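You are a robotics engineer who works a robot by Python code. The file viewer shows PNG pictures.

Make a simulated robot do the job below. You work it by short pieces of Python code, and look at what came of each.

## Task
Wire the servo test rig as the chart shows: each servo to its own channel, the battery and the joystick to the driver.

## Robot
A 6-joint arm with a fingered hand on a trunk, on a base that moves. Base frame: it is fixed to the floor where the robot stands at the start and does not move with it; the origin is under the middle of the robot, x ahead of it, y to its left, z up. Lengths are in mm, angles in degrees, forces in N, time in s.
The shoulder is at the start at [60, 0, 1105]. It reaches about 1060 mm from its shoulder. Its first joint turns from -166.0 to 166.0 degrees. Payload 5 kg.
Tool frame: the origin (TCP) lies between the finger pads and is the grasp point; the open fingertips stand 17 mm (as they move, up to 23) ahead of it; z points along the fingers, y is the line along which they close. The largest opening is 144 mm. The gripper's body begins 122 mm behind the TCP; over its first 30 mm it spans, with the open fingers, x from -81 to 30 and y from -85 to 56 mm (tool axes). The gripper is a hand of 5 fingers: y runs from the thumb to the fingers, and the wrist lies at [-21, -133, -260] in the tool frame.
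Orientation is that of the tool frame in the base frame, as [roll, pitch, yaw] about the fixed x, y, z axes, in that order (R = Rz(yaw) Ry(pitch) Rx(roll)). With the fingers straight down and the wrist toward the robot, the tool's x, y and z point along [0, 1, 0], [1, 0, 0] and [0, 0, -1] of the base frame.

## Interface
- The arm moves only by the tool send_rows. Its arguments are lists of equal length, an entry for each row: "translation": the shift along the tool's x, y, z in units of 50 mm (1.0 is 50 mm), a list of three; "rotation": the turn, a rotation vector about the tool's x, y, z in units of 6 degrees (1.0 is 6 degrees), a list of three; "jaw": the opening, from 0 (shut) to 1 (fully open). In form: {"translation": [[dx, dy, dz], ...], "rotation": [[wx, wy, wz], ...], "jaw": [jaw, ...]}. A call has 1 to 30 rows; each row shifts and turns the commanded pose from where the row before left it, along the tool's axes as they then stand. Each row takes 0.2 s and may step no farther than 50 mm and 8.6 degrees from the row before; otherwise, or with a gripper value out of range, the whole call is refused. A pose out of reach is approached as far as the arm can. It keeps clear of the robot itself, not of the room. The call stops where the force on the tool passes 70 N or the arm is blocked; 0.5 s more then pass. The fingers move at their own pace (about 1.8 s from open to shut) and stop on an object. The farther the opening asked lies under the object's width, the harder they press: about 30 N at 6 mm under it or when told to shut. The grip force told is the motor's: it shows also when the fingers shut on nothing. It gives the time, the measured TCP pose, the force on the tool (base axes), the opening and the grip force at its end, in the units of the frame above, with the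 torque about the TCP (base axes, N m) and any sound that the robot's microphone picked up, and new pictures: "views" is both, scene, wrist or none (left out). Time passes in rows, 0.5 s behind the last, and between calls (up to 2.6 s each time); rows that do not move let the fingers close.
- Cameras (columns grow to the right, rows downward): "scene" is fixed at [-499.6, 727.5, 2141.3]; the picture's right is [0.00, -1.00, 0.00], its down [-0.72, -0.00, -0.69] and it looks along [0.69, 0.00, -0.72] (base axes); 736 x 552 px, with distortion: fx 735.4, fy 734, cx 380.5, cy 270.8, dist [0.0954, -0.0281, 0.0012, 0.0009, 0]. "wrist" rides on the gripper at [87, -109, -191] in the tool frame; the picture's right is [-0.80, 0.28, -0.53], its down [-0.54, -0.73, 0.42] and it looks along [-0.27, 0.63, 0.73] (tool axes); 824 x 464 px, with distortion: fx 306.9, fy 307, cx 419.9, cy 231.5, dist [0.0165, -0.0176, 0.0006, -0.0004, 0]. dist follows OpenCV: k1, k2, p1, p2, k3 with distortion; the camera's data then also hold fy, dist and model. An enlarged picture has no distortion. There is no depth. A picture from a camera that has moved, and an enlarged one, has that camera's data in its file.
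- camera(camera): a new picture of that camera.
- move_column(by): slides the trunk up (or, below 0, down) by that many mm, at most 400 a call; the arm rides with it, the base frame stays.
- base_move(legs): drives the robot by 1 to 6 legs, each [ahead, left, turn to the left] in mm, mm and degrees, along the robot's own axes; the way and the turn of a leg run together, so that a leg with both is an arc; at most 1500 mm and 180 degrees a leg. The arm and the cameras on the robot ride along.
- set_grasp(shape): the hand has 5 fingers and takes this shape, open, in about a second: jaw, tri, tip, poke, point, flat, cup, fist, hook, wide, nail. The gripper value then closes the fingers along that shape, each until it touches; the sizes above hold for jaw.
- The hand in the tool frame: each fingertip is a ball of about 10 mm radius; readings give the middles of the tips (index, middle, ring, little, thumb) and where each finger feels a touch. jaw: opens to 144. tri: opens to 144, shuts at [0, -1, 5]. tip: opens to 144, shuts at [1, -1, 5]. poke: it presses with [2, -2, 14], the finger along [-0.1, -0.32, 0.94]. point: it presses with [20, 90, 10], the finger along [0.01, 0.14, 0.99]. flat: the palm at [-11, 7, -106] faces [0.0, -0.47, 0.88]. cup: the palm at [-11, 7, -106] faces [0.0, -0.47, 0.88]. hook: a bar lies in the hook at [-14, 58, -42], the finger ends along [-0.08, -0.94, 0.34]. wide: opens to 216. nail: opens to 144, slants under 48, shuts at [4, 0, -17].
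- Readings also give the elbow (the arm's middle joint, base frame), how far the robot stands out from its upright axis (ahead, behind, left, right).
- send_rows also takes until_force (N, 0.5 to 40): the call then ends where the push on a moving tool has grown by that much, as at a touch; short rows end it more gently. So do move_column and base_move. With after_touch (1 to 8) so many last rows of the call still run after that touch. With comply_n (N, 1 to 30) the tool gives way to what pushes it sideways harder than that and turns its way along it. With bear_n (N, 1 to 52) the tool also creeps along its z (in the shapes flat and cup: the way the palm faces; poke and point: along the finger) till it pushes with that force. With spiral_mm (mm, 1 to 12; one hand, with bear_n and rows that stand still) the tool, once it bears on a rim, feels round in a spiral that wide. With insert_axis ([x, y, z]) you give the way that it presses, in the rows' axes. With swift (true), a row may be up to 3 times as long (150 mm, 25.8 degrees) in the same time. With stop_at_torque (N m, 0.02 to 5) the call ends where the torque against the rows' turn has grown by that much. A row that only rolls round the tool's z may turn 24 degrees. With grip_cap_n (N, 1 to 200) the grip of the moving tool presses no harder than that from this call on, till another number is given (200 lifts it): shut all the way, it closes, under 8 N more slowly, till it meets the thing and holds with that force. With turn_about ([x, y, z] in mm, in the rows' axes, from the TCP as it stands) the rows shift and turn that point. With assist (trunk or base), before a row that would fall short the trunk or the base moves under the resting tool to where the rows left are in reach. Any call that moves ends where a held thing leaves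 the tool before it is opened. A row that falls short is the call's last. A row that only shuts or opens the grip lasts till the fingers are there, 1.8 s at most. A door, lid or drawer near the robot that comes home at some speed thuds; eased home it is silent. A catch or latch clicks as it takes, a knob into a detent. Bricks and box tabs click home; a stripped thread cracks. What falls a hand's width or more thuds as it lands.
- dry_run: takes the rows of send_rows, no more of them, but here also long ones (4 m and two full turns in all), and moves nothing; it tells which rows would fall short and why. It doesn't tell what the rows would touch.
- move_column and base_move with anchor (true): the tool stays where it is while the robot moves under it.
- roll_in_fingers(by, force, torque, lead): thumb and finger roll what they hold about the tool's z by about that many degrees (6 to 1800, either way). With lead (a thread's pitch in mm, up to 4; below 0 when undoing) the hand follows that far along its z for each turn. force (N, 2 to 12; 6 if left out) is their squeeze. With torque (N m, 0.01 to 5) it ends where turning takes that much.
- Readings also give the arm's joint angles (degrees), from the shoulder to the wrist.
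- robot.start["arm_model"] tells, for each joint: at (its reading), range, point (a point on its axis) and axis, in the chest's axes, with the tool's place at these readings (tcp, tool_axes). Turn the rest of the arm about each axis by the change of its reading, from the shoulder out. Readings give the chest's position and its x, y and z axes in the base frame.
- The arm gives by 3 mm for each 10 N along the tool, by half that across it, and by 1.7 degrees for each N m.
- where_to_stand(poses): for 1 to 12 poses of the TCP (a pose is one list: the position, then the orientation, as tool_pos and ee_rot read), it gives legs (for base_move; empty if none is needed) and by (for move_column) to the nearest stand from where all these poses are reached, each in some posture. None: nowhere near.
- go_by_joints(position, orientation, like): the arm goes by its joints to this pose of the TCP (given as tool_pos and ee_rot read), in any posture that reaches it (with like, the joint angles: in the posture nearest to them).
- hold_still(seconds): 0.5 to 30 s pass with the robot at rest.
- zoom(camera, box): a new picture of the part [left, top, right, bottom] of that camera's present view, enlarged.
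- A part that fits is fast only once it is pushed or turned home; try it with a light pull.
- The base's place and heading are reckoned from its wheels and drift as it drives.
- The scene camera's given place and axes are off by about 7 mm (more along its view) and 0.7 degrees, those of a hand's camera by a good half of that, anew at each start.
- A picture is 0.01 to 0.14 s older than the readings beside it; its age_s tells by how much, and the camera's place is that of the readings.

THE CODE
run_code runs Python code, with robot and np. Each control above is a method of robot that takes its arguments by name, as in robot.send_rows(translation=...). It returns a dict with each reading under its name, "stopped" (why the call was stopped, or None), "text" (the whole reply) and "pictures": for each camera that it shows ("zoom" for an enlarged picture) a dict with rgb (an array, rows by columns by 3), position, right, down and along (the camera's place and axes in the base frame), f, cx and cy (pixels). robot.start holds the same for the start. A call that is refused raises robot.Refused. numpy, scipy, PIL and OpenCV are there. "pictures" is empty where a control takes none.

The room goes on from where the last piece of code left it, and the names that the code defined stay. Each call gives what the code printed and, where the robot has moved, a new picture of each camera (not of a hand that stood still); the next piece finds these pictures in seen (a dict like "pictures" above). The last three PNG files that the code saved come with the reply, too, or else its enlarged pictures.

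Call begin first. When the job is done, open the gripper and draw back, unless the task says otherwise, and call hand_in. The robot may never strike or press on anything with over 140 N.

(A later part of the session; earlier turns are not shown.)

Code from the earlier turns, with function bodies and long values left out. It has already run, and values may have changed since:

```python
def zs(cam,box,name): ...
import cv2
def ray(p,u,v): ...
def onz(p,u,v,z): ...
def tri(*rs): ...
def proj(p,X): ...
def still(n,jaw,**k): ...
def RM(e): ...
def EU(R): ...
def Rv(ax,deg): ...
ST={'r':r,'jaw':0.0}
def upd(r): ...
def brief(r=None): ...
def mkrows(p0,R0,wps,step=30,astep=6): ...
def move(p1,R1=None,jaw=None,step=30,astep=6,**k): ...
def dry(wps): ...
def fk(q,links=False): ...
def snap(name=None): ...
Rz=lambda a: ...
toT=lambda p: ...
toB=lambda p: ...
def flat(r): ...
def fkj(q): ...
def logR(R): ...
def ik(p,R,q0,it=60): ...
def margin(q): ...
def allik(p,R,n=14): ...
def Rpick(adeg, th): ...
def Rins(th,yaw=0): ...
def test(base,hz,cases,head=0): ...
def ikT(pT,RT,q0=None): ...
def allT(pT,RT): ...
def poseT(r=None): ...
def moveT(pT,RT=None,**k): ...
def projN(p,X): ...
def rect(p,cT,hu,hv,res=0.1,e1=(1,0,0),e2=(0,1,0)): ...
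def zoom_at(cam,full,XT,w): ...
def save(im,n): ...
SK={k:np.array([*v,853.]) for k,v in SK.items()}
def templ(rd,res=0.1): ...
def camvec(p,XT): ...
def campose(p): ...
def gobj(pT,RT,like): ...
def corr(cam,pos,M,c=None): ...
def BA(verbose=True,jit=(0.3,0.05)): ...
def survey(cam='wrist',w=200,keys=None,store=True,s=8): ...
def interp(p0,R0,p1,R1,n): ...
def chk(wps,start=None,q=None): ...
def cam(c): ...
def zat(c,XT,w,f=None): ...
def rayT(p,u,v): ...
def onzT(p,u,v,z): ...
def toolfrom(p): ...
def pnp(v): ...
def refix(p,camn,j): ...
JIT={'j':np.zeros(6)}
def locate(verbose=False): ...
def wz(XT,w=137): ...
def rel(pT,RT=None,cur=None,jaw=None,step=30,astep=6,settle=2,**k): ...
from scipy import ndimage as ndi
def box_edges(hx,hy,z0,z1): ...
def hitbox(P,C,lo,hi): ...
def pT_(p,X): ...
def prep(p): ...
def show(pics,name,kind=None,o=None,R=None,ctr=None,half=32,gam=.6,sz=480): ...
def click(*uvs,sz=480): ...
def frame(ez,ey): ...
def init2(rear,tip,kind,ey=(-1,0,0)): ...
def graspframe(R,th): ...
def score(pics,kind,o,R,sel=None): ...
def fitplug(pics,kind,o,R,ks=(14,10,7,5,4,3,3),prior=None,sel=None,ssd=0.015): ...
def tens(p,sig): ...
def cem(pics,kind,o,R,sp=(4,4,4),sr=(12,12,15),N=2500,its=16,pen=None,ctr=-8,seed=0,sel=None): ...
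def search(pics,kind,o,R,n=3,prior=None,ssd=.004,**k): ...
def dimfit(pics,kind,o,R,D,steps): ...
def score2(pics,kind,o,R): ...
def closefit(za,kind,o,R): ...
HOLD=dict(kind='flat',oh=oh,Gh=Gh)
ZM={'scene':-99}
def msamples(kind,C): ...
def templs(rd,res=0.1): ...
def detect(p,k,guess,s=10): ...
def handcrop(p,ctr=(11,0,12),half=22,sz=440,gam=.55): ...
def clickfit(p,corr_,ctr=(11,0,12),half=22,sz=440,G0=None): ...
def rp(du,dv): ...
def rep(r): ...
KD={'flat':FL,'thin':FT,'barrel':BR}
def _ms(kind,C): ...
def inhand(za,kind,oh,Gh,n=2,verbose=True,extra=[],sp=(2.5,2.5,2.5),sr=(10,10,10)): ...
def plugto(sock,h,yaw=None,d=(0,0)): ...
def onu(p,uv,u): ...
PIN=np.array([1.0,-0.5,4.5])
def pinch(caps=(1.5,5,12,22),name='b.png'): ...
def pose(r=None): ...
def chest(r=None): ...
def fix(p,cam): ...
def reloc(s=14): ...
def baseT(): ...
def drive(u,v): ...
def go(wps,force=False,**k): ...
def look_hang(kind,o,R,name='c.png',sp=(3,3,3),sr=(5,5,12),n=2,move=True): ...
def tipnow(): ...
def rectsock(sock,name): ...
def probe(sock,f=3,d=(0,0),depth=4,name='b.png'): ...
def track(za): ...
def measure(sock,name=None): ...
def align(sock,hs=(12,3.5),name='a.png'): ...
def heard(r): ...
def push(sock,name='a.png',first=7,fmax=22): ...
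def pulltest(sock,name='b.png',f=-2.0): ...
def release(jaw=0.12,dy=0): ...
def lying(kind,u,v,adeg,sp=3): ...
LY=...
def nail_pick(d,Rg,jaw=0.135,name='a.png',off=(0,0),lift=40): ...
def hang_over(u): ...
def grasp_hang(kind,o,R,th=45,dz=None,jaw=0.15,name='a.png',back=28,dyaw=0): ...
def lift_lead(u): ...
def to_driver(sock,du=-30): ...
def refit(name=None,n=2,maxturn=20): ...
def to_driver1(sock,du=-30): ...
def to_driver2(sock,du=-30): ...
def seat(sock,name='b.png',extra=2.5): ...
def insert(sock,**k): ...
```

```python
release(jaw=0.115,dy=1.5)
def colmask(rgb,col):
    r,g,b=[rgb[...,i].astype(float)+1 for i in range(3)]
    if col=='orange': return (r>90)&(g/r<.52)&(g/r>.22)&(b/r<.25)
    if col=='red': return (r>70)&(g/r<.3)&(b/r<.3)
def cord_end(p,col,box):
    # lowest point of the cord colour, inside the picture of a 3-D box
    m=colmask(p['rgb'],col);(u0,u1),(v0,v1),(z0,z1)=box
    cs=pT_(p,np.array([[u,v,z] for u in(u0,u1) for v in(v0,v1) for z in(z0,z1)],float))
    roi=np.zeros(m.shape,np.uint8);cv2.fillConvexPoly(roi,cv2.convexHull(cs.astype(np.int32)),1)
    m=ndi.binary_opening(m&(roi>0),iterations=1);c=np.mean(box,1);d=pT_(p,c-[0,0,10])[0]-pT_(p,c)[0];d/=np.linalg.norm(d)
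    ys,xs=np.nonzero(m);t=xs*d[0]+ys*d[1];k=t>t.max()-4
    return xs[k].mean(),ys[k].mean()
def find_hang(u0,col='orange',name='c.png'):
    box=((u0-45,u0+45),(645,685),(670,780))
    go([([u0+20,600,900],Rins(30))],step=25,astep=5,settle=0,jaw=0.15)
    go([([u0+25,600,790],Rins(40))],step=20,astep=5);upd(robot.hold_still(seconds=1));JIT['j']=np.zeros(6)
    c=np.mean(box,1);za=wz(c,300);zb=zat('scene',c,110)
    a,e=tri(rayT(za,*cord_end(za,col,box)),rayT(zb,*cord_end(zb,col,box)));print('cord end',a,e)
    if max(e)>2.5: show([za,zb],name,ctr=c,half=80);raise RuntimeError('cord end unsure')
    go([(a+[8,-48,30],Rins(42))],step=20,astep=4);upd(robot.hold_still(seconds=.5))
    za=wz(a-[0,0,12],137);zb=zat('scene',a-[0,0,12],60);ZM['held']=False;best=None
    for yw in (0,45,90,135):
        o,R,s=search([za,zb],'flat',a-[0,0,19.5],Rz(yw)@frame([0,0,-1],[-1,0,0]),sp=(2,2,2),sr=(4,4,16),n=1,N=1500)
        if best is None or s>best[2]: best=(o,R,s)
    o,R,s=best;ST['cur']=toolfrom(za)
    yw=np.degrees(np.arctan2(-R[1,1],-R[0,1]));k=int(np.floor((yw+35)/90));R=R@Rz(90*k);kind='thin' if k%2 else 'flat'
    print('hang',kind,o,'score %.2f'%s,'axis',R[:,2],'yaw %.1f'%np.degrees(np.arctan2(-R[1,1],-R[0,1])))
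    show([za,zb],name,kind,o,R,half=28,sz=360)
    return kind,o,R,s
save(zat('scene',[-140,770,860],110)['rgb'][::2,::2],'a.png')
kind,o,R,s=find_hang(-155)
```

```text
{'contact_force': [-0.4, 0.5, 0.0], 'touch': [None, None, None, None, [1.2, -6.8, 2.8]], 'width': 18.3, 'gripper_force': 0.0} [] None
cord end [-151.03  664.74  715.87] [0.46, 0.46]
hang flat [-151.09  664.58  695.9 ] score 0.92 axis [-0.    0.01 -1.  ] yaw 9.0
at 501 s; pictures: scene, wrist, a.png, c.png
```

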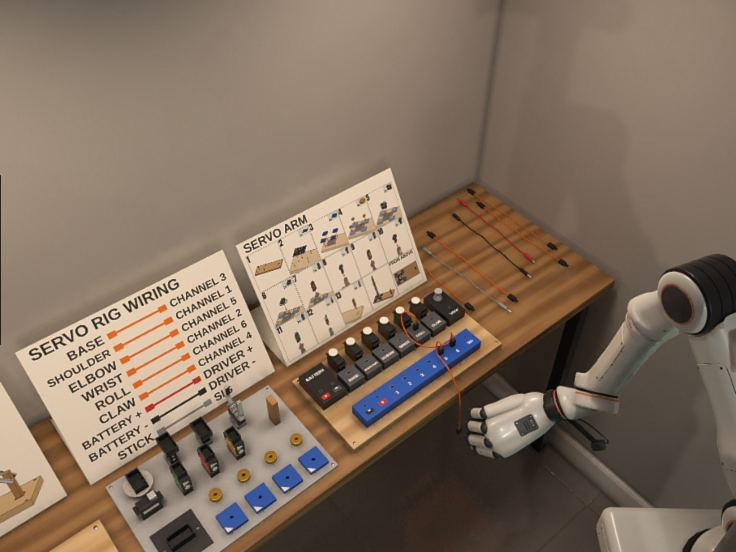

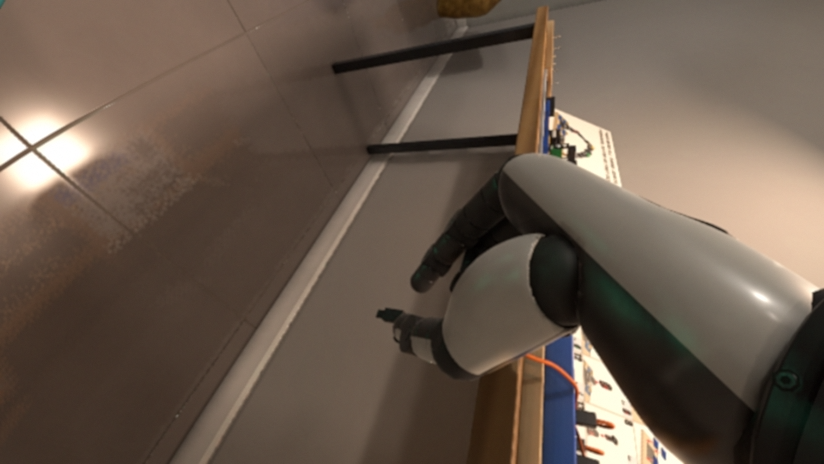

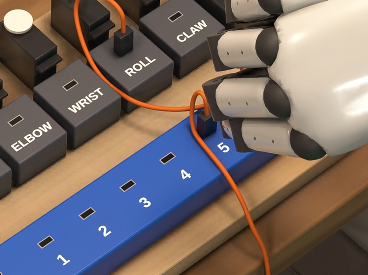

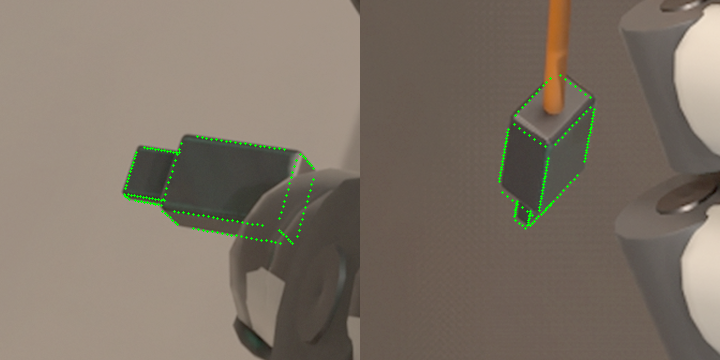

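```python
grasp_hang(kind,o,R,th=43,dyaw=-3);pinch();HOLD['yaw']=0
if ST['score']>.88:
    u=o[0]
    go([([u,632,740],Rins(43)),([u,628,850],Rins(32)),([u,670,970],Rins(32)),([-160,730,1030],Rins(35))],step=12,astep=3,settle=0,until_force=4);upd(still(2,0,grip_cap_n=30));rep(ST['r'])
    refit()
    save(zat('scene',[-160,770,930],130)['rgb'][::2,::2],'c.png')
```

```text
pinch point in plug frame [  0.72  -1.17 -15.68] score 0.98 scale 1.002
1.5 10.2 1.4 [[0.9, 5.8, 5.4], None, None, None, [0.9, -7.5, 5.2]]
5 8.9 4.6 [[0.8, 5.4, 5.0], None, None, None, [0.6, -7.6, 5.2]]
12 8.9 12.0 [[1.1, 5.6, 4.7], None, None, None, [0.9, -6.8, 4.1]]
22 7.9 22.3 [[1.8, 5.6, 5.0], None, None, None, [0.4, -6.0, 4.0]]
score 0.98 scale 0.998 shoulder [10.33 -3.09 15.29] axis [ 0.61 -0.2   0.76] theta 38.7 ey [0.19 0.98 0.11] pinch in plug [ -0.45  -0.12 -14.49]
{'contact_force': [0.7, -0.4, -0.3], 'touch': [[2.1, 5.9, 5.8], None, None, None, [2.0, -5.8, 3.2]], 'width': 6.7, 'gripper_force': 29.3} [] None
score 0.97 scale 0.994 shoulder [11.2  -0.32 16.66] axis [ 0.63 -0.05  0.77] theta 39.2 ey [0.08 1.   0.  ] pinch in plug [  0.61  -0.34 -15.2 ]
  turned 9.1 since last
at 526 s; pictures: scene, wrist, a.png, b.png, c.png
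```

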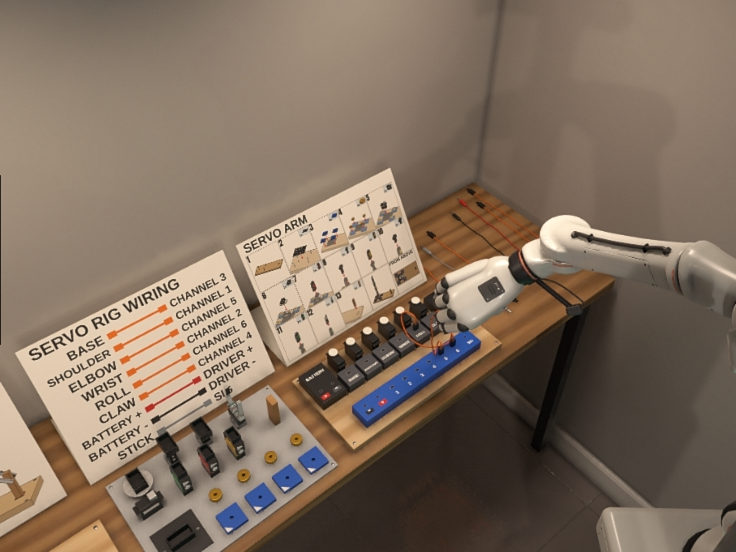

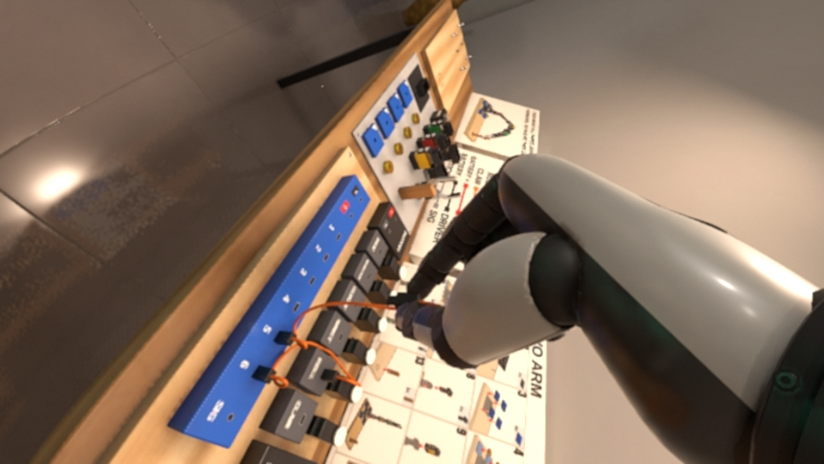

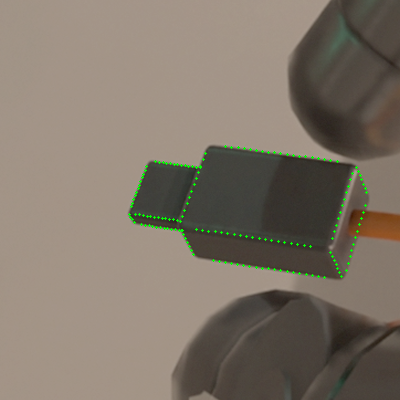

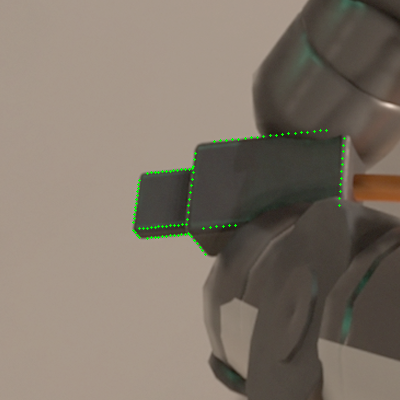

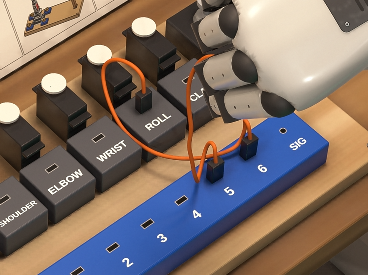

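```python
pt,Rt=plugto('ELBOW',30)
go([([-190,780,1010],Rins(37)),([-245,805,960],Rt),(pt+[-14,-14,8],Rt),(pt,Rt)],step=10,astep=3,settle=0,until_force=4);upd(still(2,0))
refit('c.png')
save(wz([-190,810,875],300)['rgb'],'b.png')
align('ELBOW')
```

```text
score 0.97 scale 0.995 shoulder [10.56 -0.78 16.33] axis [ 0.62 -0.07  0.78] theta 38.6 ey [0.11 0.99 0.  ] pinch in plug [  0.34  -0.33 -15.34]
  turned 1.9 since last
  track score 0.96 shift [0.09 0.05 0.03] turn 0.8
  n 12 tip-socket [-0.53 -0.02 12.25] axis [-0.01 -0.   -1.  ] twist -0.3
  track score 0.95 shift [-0.06  0.02 -0.  ] turn 0.2
  n 12 tip-socket [ 0.34 -1.47  2.94] axis [-0. -0. -1.] twist -0.4
at 540 s; pictures: scene, wrist, c.png, b.png, a.png
```

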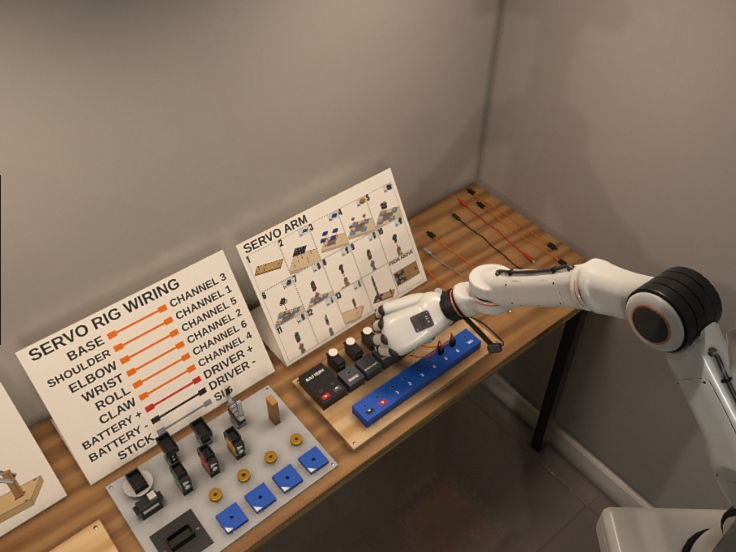

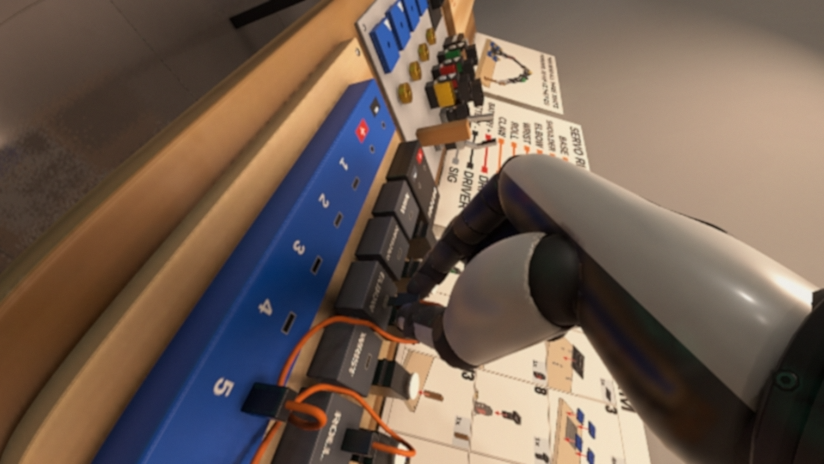

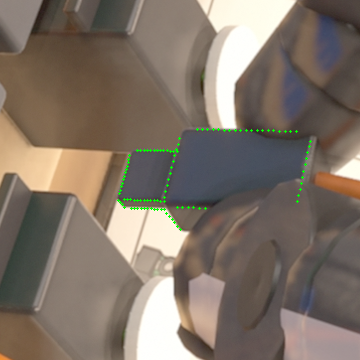

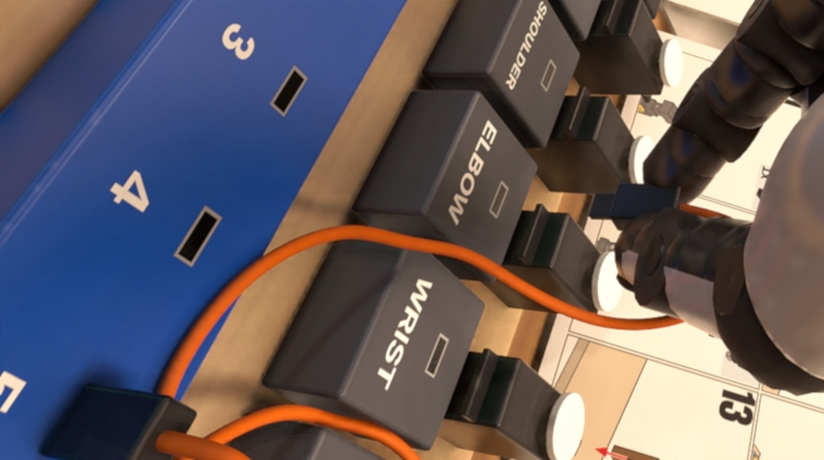

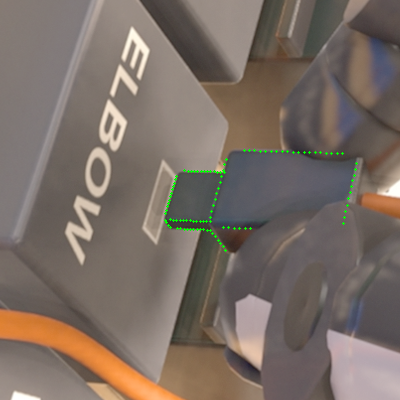

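```python
insert('ELBOW')
release(jaw=0.12)
go([([-60,700,1050],Rins(30))],step=25,astep=5,settle=0)
save(zat('scene',[-150,810,870],110)['rgb'],'b.png')
```

```text
STOP stopped in row 9: the force on the tool changed by as much as was asked; the commanded pose now lies on the row's line, as far along as the tool got
{'contact_force': [0.2, 0.6, 1.0], 'touch': [[1.1, 6.0, 4.5], None, None, None, [1.2, -5.6, 4.4]], 'width': 6.6, 'gripper_force': 30.3} [] stopped in row 9: the force on the tool changed by as much as was asked; the commanded pose now lies on the row's line, as far along as the tool got
tip by hand pose [-0.25  1.01 -2.11] 11
push 7 [-1.1, 0.6, 8.8] [] [[1.6, 6.4, 5.1], None, None, None, [0.0, -6.6, 3.6]]
push 9 [-0.7, 1.1, 10.2] [] [[1.3, 5.7, 4.7], None, None, None, [0.0, -5.2, 4.0]]
push 11 [-0.7, 2.2, 7.8] ['heard: snap'] [[1.2, 5.4, 3.9], None, None, None, [0.4, -5.6, 4.2]]
tip by hand pose [-1.3   0.91 -8.32]
seat [-0.6, 0.9, 9.5] [[0.9, 6.5, 4.5], None, None, None, [-0.3, -5.2, 3.1]]
pull: up 6.8 [0.28, 1.17, -1.21] []
{'contact_force': [-0.6, 0.4, -0.1], 'touch': None, 'width': 17.6, 'gripper_force': 0.0} [] None
at 563 s; pictures: scene, wrist, a.png, c.png, b.png
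```

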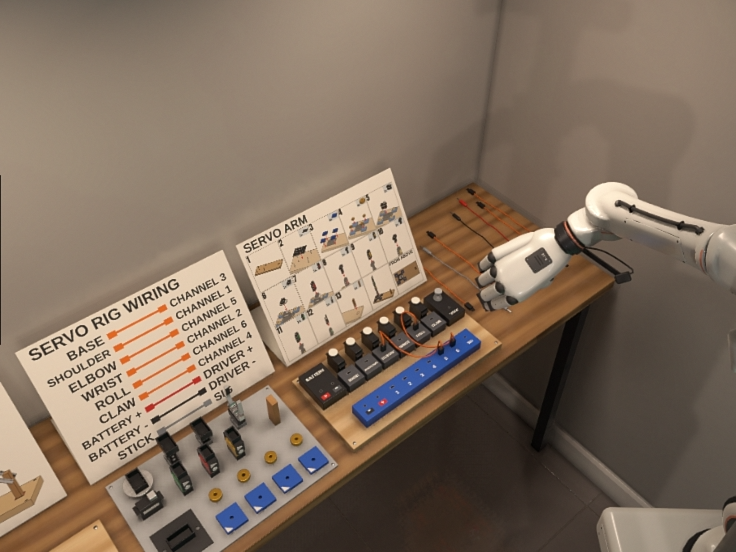

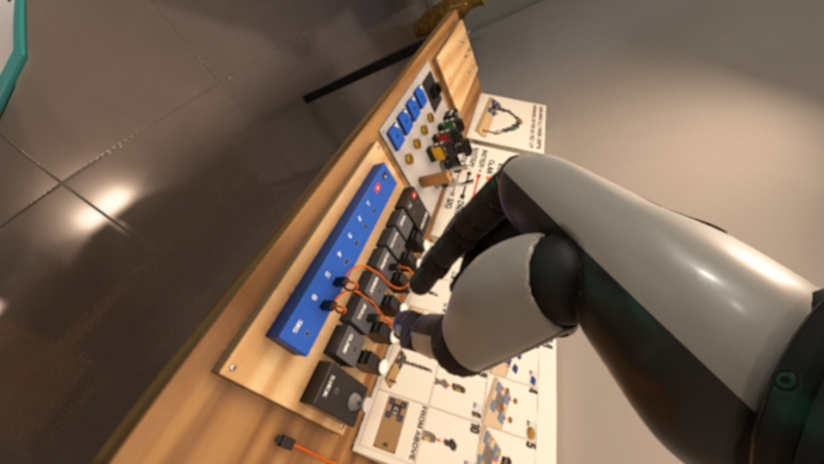

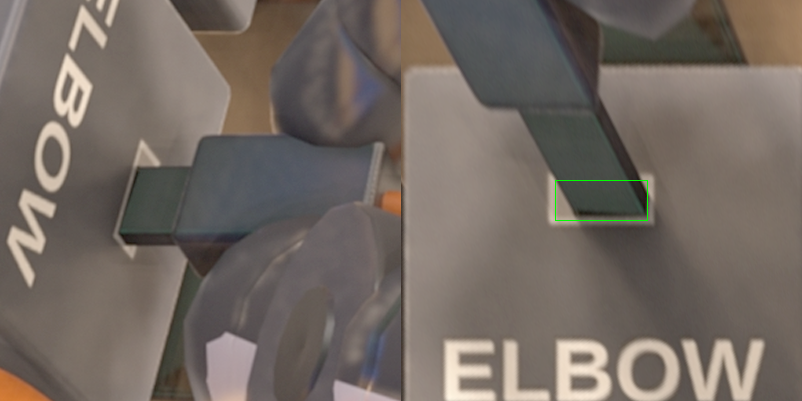

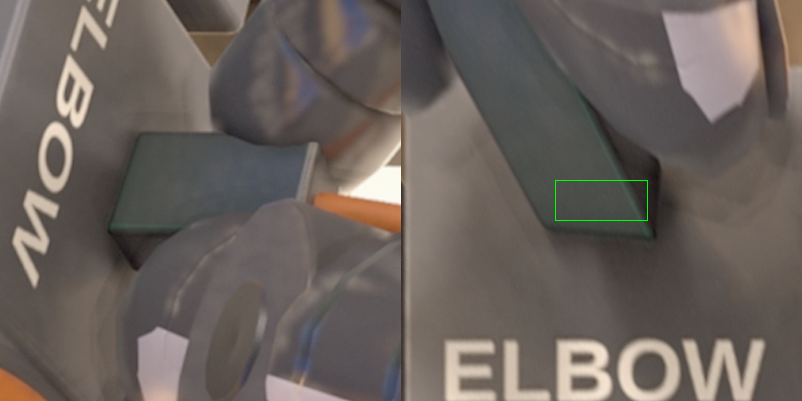

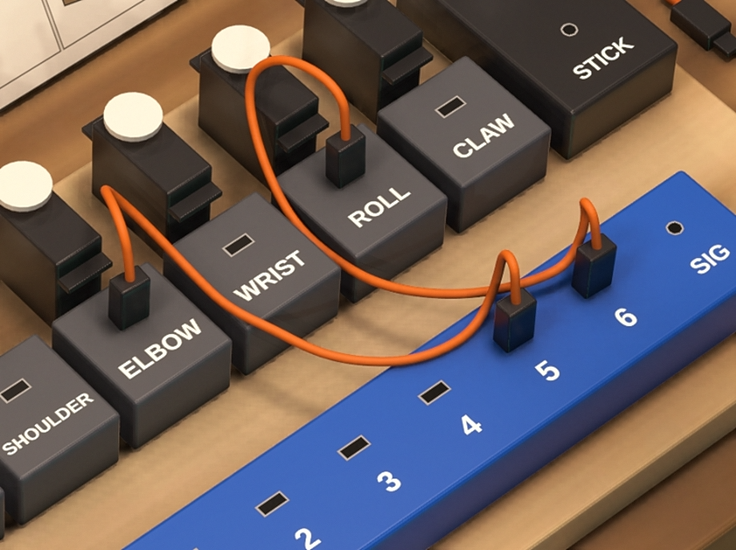

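```python
go([([-20,660,1020],Rins(20))],step=25,astep=5,settle=0)
upd(robot.set_grasp(shape='nail'));upd(still(2,0.135));ST['jaw']=0.135
drive(0,170);reloc()
nail_pick(LY['o4N'],Rpick(LY['o4N']['a'],90),off=(1.0,1.0),jaw=0.13)
```

```text
base [  5.12 170.72] None
14 offset [ 1.4  -0.55] sd [0.21 0.26]
reloc [-1.69  2.05 -0.09] inliers 14 of 14
locate 12 [146.93 807.23 871.52] reading [145.86 808.46 871.1 ]
locate 12 [147.81 806.56 825.96] reading [147.11 807.31 825.5 ]
STOP stopped in row 8: the force on the tool changed by as much as was asked; the commanded pose now lies on the row's line, as far along as the tool got
{'contact_force': [0.5, -0.2, 0.6], 'touch': [[2.5, 37.8, -11.1], None, None, None, None], 'width': 18.6, 'gripper_force': 0.1} [] stopped in row 8: the force on the tool changed by as much as was asked; the commanded pose now lies on the row's line, as far along as the tool got
locate 12 [146.22 807.22 817.35] reading [146.09 809.05 816.6 ]
{'contact_force': [0.8, 1.1, 2.6], 'touch': [[-0.4, 5.1, -8.0], None, None, None, [0.1, -6.5, -8.3]], 'width': 6.2, 'gripper_force': 4.8} [] None
{'contact_force': [-0.9, -1.0, 0.7], 'touch': [[0.6, 4.8, -7.7], None, None, None, [-0.1, -6.4, -7.9]], 'width': 6.0, 'gripper_force': 4.6} [] None
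at 582 s; pictures: scene, wrist, a.png
```

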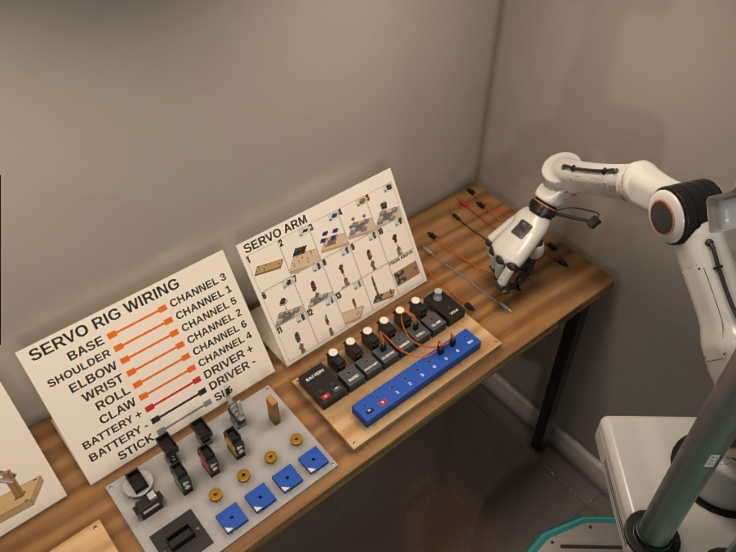

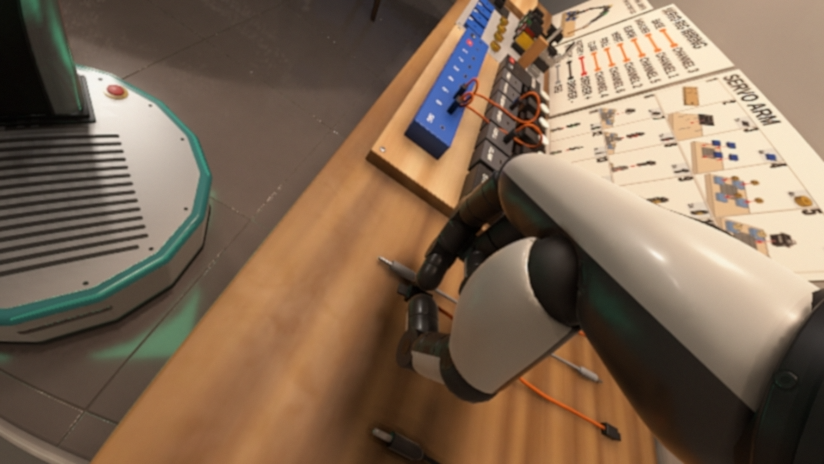

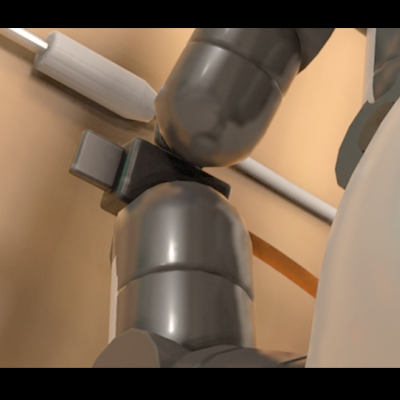

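```python
def stage(u,kind='flat',u1=None):
    u1=u1 or u
    go([([u,740,865],Rins(15)),([u1,665,865],Rins(33))],step=10,astep=3,settle=0);rep(ST['r'])
    hang_over(u1)
    return look_hang(kind,np.array([u1,659,772. if kind!='barrel' else 768.]),frame([0,0,-1],[-1,0,0]),sp=(5,4,4),sr=(6,6,20 if kind!='barrel' else .5),n=3)
o,R,s=stage(147)
if s>.9:
    grasp_hang('flat',o,R,th=42);pinch();HOLD['yaw']=0
```

```text
{'contact_force': [0.1, 1.0, 0.5], 'touch': [[-0.1, 4.8, -8.2], None, None, None, [-2.4, -6.8, -7.4]], 'width': 5.0, 'gripper_force': 8.1} [] None
{'contact_force': [0.0, -0.5, 0.6], 'touch': [[0.2, 5.6, -8.0], None, None, None, [-1.3, -6.5, -5.9]], 'width': 4.2, 'gripper_force': 7.5} [] None
hang [148.15 642.73 774.38] score 0.87 each [0.99, 0.75] axis [ 0.01 -0.52 -0.85] yaw -1.2
at 601 s; pictures: scene, wrist, c.png
```

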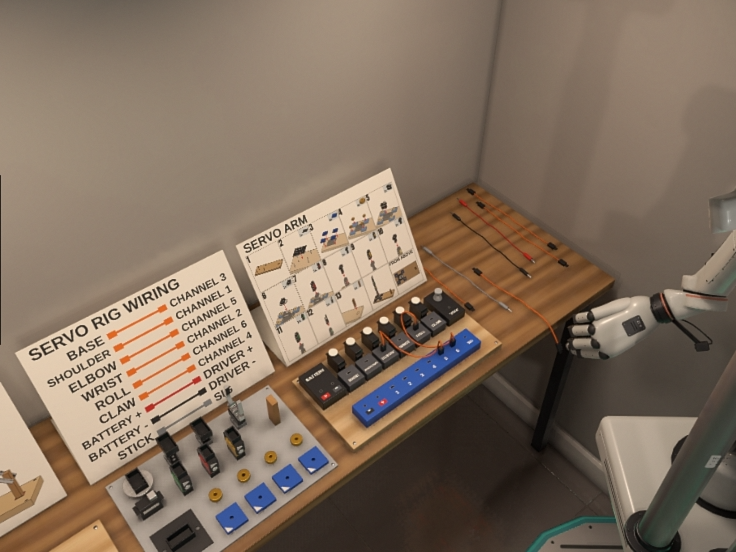

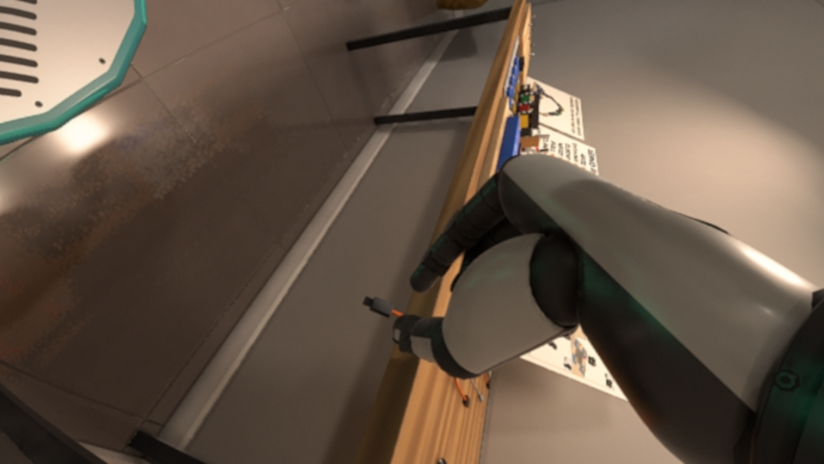

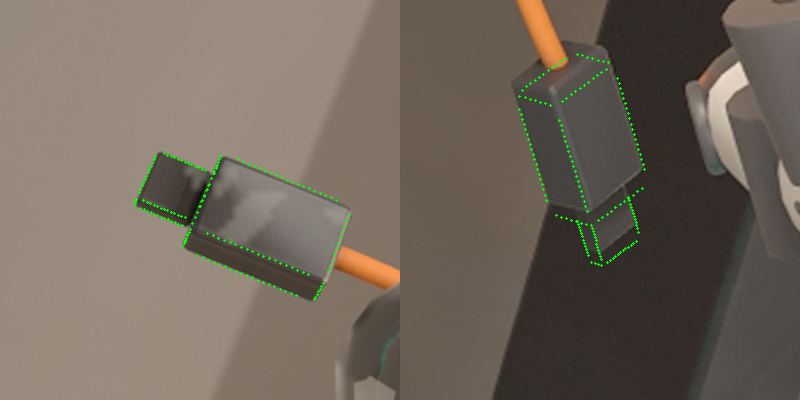

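```python
grasp_hang('flat',o,R,th=43);pinch();HOLD['yaw']=0
```

```text
pinch point in plug frame [  0.79   0.15 -12.42] score 0.96 scale 0.990
1.5 9.0 1.7 [[0.9, 3.4, 6.3], None, None, None, [0.8, -8.2, 3.5]]
5 7.6 4.6 [[0.9, 4.3, 5.4], None, None, None, [1.1, -8.7, 3.6]]
12 6.0 11.4 [[0.9, 5.3, 6.2], None, None, None, [0.9, -6.4, 3.2]]
22 4.7 22.1 [[1.9, 5.1, 5.8], None, None, None, [-0.7, -7.7, 5.6]]
score 0.95 scale 1.003 shoulder [12.05 -4.9  16.17] axis [ 0.72 -0.21  0.67] theta 47.0 ey [ 0.29  0.96 -0.01] pinch in plug [ -0.22   0.27 -15.92]
at 610 s; pictures: scene, wrist, a.png, b.png
```

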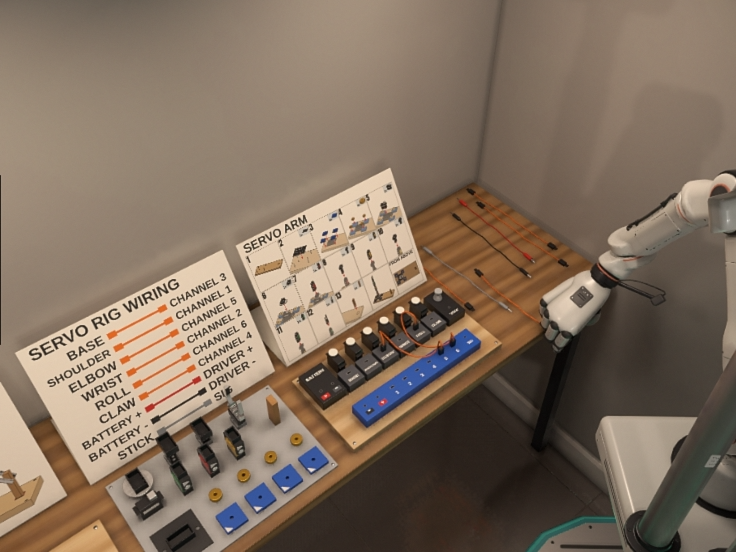

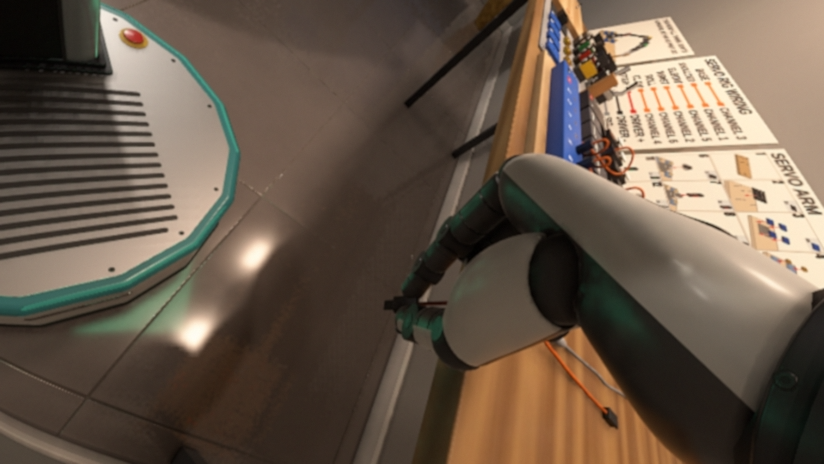

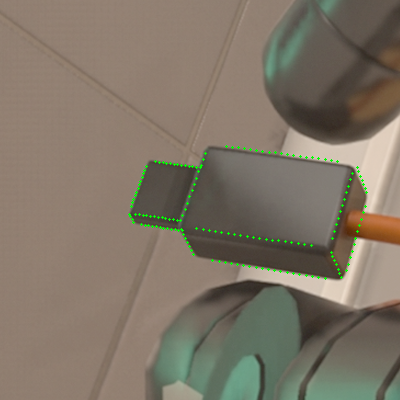

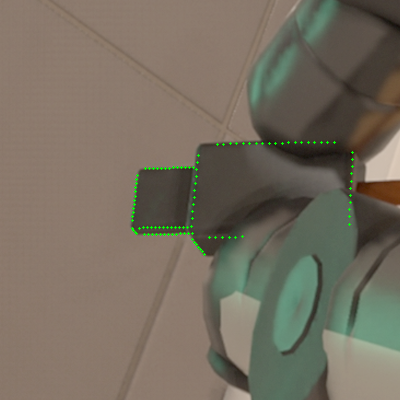

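```python
def closefit(za,kind,o,R):
    d=o-toT(za['position']);d/=np.linalg.norm(d)
    pr=lambda oo,Rr:np.r_[(oo-o)@d/1.0,(oo-o)/4,np.degrees(logR(R.T@Rr))/4]
    return search([za],kind,o,R,n=1,sp=(2,2,2),sr=(3,3,3),prior=pr,ssd=.003)
ST['jaw']=0.16;upd(still(6,0.16))
p,Rt=ST['cur'];go([(p+[0,-30,15],Rt)],step=6)
o,R,s=look_hang('flat',o+[0,-10,0],R,sp=(4,8,4),sr=(6,12,10),n=3)
if s>.85:
    grasp_hang('flat',o,R,th=43,dz=14.5);pinch()
```

```text
hang [141.62 644.09 769.18] score 0.98 each [1.0, 0.97] axis [ 0.04 -0.49 -0.87] yaw 0.7
pinch point in plug frame [ -0.12  -0.38 -15.15] score 0.96 scale 0.999
1.5 9.4 1.6 [[1.2, 5.2, 5.9], None, None, None, [1.3, -7.0, 4.0]]
5 9.2 5.2 [[1.3, 6.5, 6.2], None, None, None, [1.0, -6.2, 4.0]]
12 7.7 12.0 [[1.1, 6.1, 5.3], None, None, None, [1.3, -5.9, 4.3]]
22 7.9 22.5 [[4.4, 5.8, 4.4], None, None, None, [2.0, -6.3, 3.8]]
score 0.98 scale 1.003 shoulder [11.61 -3.83 12.61] axis [ 0.68 -0.26  0.68] theta 45.1 ey [ 0.38  0.93 -0.02] pinch in plug [  0.     0.31 -12.48]
at 626 s; pictures: scene, wrist, c.png, a.png, b.png
```

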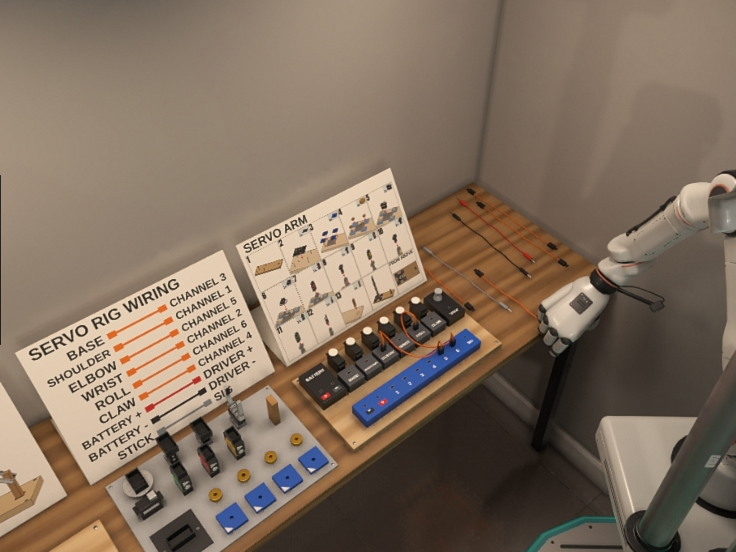

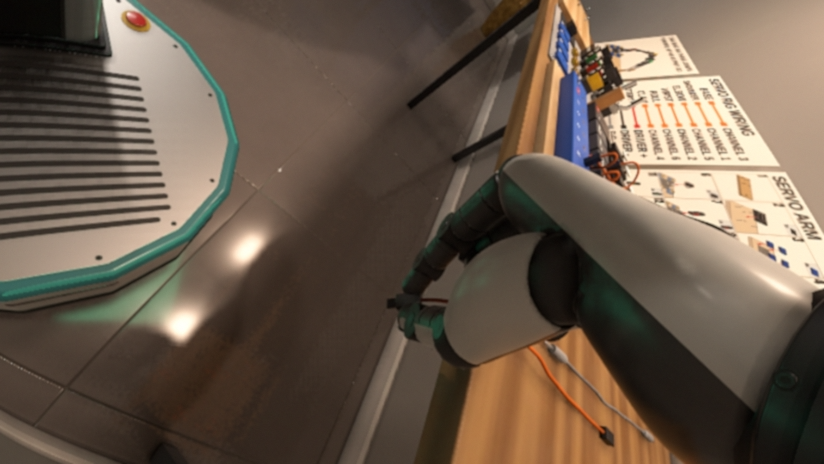

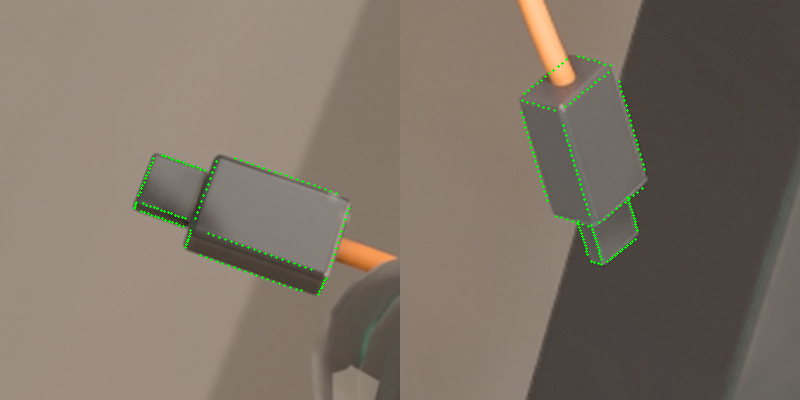

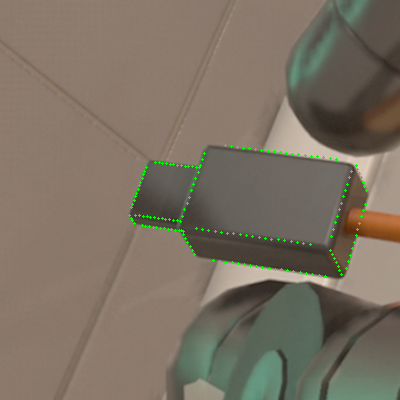

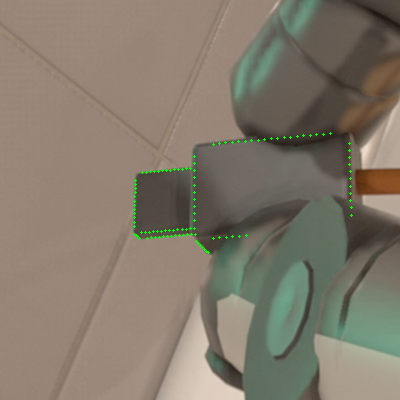

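```python
r=upd(still(4,0,grip_cap_n=30));rep(r);refit('a.png',maxturn=25)
lift_lead(145)
drive(-150,50);reloc()
to_driver1('4');refit('b.png',maxturn=25)
```

```text
{'contact_force': [0.2, 0.1, -0.2], 'touch': [[1.7, 8.0, 5.1], None, None, None, [1.2, -4.9, 3.1]], 'width': 7.0, 'gripper_force': 29.5} [] None
score 0.94 scale 0.999 shoulder [ 9.54 -0.01 16.93] axis [ 0.7  -0.12  0.71] theta 44.7 ey [0.15 0.99 0.02] pinch in plug [  3.28   0.13 -14.89]
  turned 13.7 since last
{'contact_force': [1.2, -0.4, -0.7], 'touch': [[1.7, 6.3, 5.0], None, None, None, [0.9, -6.3, 4.5]], 'width': 5.8, 'gripper_force': 30.0} [] None
base [-155.13   49.19] None
14 offset [-1.4   0.76] sd [0.18 0.16]
reloc [ 1.86 -0.44  0.07] inliers 14 of 14
score 0.97 scale 0.997 shoulder [10.3  -0.79 14.7 ] axis [ 0.73 -0.08  0.67] theta 47.4 ey [0.07 1.   0.03] pinch in plug [  1.36  -0.13 -13.49]
  turned 5.2 since last
at 650 s; pictures: scene, wrist, a.png, b.png
```

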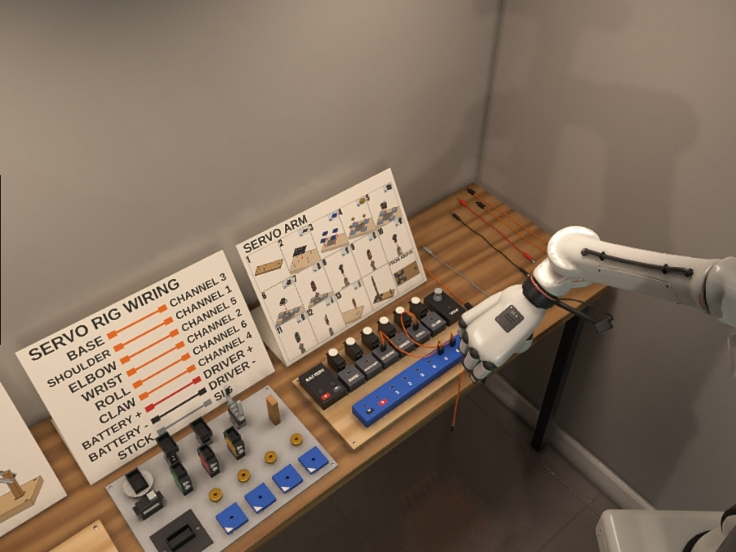

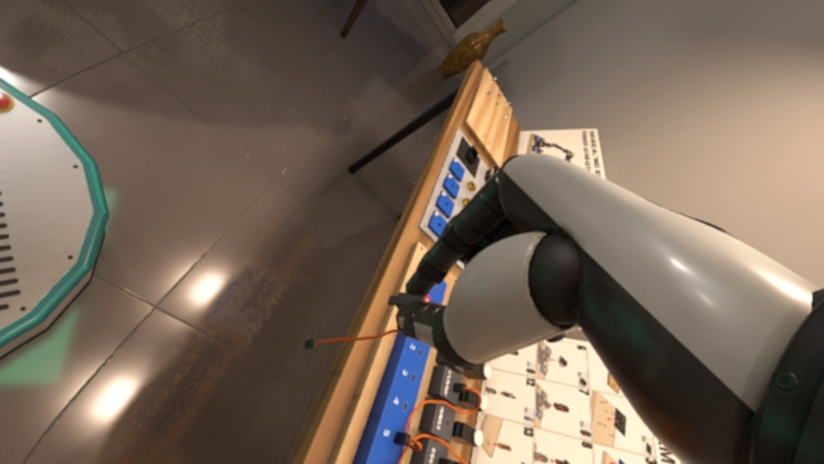

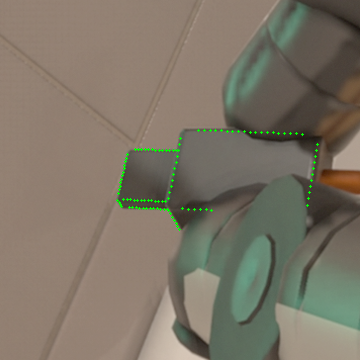

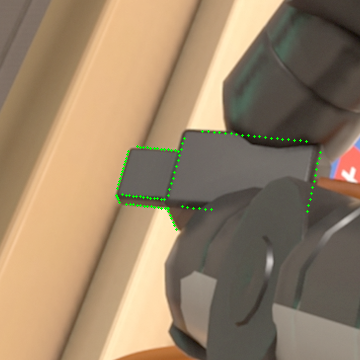

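```python
def inhand(za,kind,oh,Gh,n=2,verbose=True,extra=[],sp=(2.5,2.5,2.5),sr=(10,10,10),anchor=None):
    pt,Rt=toolfrom(za);ZM['held']=True
    tc=ST['r'].get('touch');mid=(np.array(tc[0])+np.array(tc[4]))/2 if tc and tc[0] and tc[4] else PIN
    mid=(mid+[1.,0,4.5])/2
    m=pt+Rt@mid;dz=KD[kind]['L']-5;L=KD[kind]['l']
    t0=pt+Rt@(oh+L*Gh[:,2]);dv=t0-toT(za['position']);dv/=np.linalg.norm(dv)
    def prior(oo,Rr):
        d=Rr.T@(m-oo);a=Rr.T@Rt[:,1]
        return np.r_[d[1]/.6,d[0]/(3 if kind!='barrel' else 1),(d[2]+dz)/5,np.degrees(a[0])/(15 if kind!='barrel' else .3),np.degrees(a[2])/20,((oo+L*Rr[:,2]-t0)@dv/anchor) if anchor else 0]
    pen=lambda os,Rs:(np.einsum('ni,ni->n',m-os,Rs[:,:,1])/1.)**2
    o,R,s=search([za]+extra,kind,pt+Rt@oh,Rt@Gh,n=n,prior=prior,pen=pen,sp=sp,sr=sr,ssd=.004)
    oh,Gh=Rt.T@(o-pt),Rt.T@R;ZM['held']=False;ST['score']=s
    if verbose: print('score %.2f scale %.3f'%(s,ST['S']),'shoulder',oh,'axis',Gh[:,2],'theta',np.degrees(np.arctan2(Gh[0,2],Gh[2,2])).round(1),'ey',Gh[:,1],'pinch in plug',Gh.T@(mid-oh))
    return oh,Gh,o,R
def refit(name=None,n=2,maxturn=20,two=False,anchor=None):
    p,R=locate();o=p+R@HOLD['oh'];za=wz(o,137);ex=[zat('scene',o,60)] if two else []
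    ZM['scene']=-2
    oh,Gh,o1,R1=inhand(za,HOLD['kind'],HOLD['oh'],HOLD['Gh'],sp=(1,1,1),sr=(5,5,5),n=n,extra=ex,anchor=anchor)
    turn=np.degrees(np.linalg.norm(logR(Gh@HOLD['Gh'].T)));print('  turned %.1f since last'%turn,'sockets',JIT['n'])
    if name: ZM['held']=True;show([za]+ex,name,HOLD['kind'],o1,R1,half=25,sz=320);ZM['held']=False
    ZM['scene']=-99
    if ST['score']<.87 or turn>maxturn: raise RuntimeError('check the held plug')
    HOLD.update(oh=oh,Gh=Gh)
def to_driver2(sock,du=-30):
    u=SK[sock][0]+du;refit('b.png',two=True)
    pt,Rt=plugto(sock,30)
    go([([u,615,955],Rins(20)),([u,680,940],Rins(30)),(pt+[du*.55,-20,6],Rt),(pt,Rt)],step=10,astep=3,settle=0,until_force=4);upd(still(2,0))
    refit('c.png',anchor=.5)
to_driver2('4');align('4')
```

```text
score 0.97 scale 0.995 shoulder [10.61 -0.85 14.65] axis [ 0.7  -0.08  0.71] theta 44.7 ey [0.03 1.   0.09] pinch in plug [  0.36  -0.29 -13.86]
  turned 4.9 since last sockets 5
score 0.96 scale 0.997 shoulder [10.91 -0.66 14.74] axis [ 0.7  -0.04  0.71] theta 44.7 ey [ 0.07  1.   -0.01] pinch in plug [  0.31   0.09 -13.98]
  turned 5.9 since last sockets 10
  track score 0.97 shift [-0.77 -0.34 -0.08] turn 1.9
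  n 10 tip-socket [ 1.26 -0.7  12.79] axis [ 0.03  0.02 -1.  ] twist 0.6
  track score 0.97 shift [-0.14  0.04 -0.06] turn 0.4
  n 10 tip-socket [-0.19  0.87  4.25] axis [ 0.  0. -1.] twist 0.5
at 666 s; pictures: scene, wrist, b.png, c.png, a.png
```

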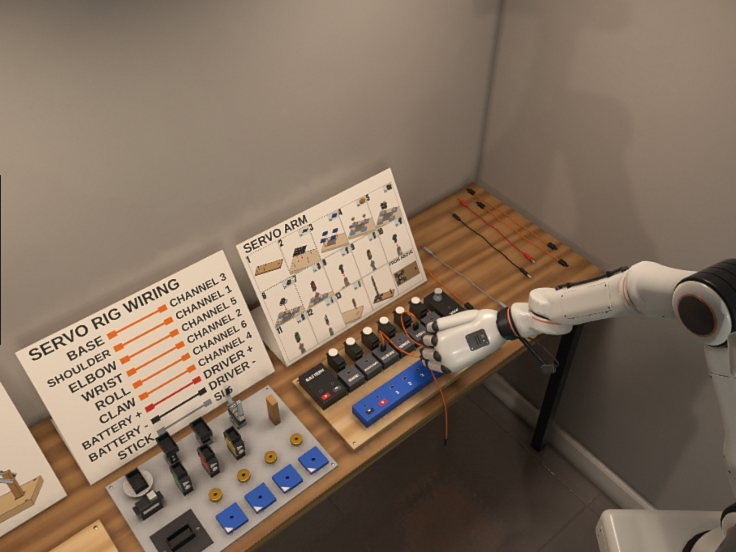

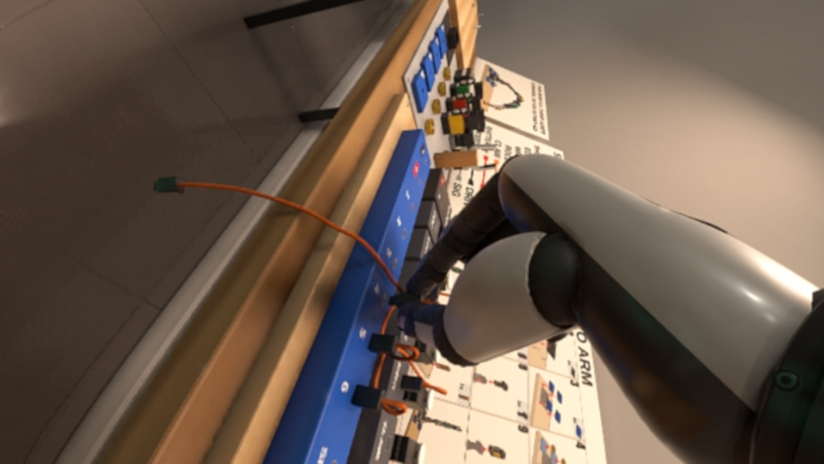

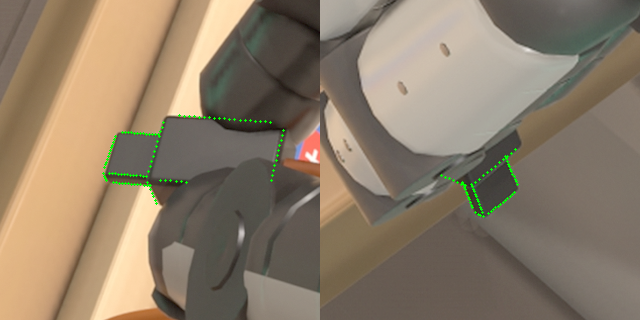

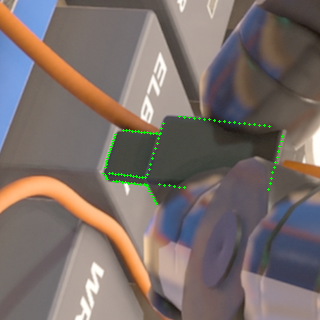

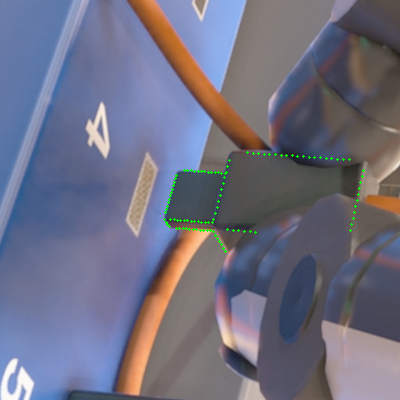

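```python
insert('4')
```

```text
STOP stopped in row 9: the force on the tool changed by as much as was asked; the commanded pose now lies on the row's line, as far along as the tool got
{'contact_force': [-0.9, 1.2, -0.4], 'touch': [[1.4, 7.5, 4.7], None, None, None, [0.3, -4.8, 4.8]], 'width': 5.0, 'gripper_force': 29.8} [] stopped in row 9: the force on the tool changed by as much as was asked; the commanded pose now lies on the row's line, as far along as the tool got
tip by hand pose [-1.32 -0.21 -2.62] 11
push 7 [-1.0, 1.6, 7.7] [] [[-0.1, 6.6, 4.9], None, None, None, [-1.0, -5.0, 5.2]]
push 9 [-2.1, 0.5, 10.5] [] [[0.2, 7.7, 5.4], None, None, None, [-2.4, -3.2, 4.4]]
push 11 [-3.1, 0.3, 13.6] [] [[0.0, 8.4, 4.9], None, None, None, [-2.0, -4.5, 4.4]]
push 12.5 [-2.7, -1.0, 15.8] [] [[0.0, 7.6, 5.3], None, None, None, [-3.6, -4.1, 4.0]]
push 14.0 [-2.8, -0.4, 15.6] [] [[0.2, 7.6, 4.8], None, None, None, [-3.5, -4.5, 3.4]]
push 15.5 [-2.4, -1.1, 18.6] [] [[0.5, 7.9, 5.0], None, None, None, [-3.6, -4.1, 4.0]]
tip by hand pose [-0.99 -1.2  -8.82]
Traceback (most recent call last):
  File "code90", line 1, in <module>
    insert('4')
    ~~~~~~^^^^^
  File "code79", line 8, in insert
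    if not push(sock,name='b.png',**k): raise RuntimeError('no snap')
                                        ^^^^^^^^^^^^^^^^^^^^^^^^^^^^^
RuntimeError: no snap
at 677 s; pictures: scene, wrist, a.png, b.png
```

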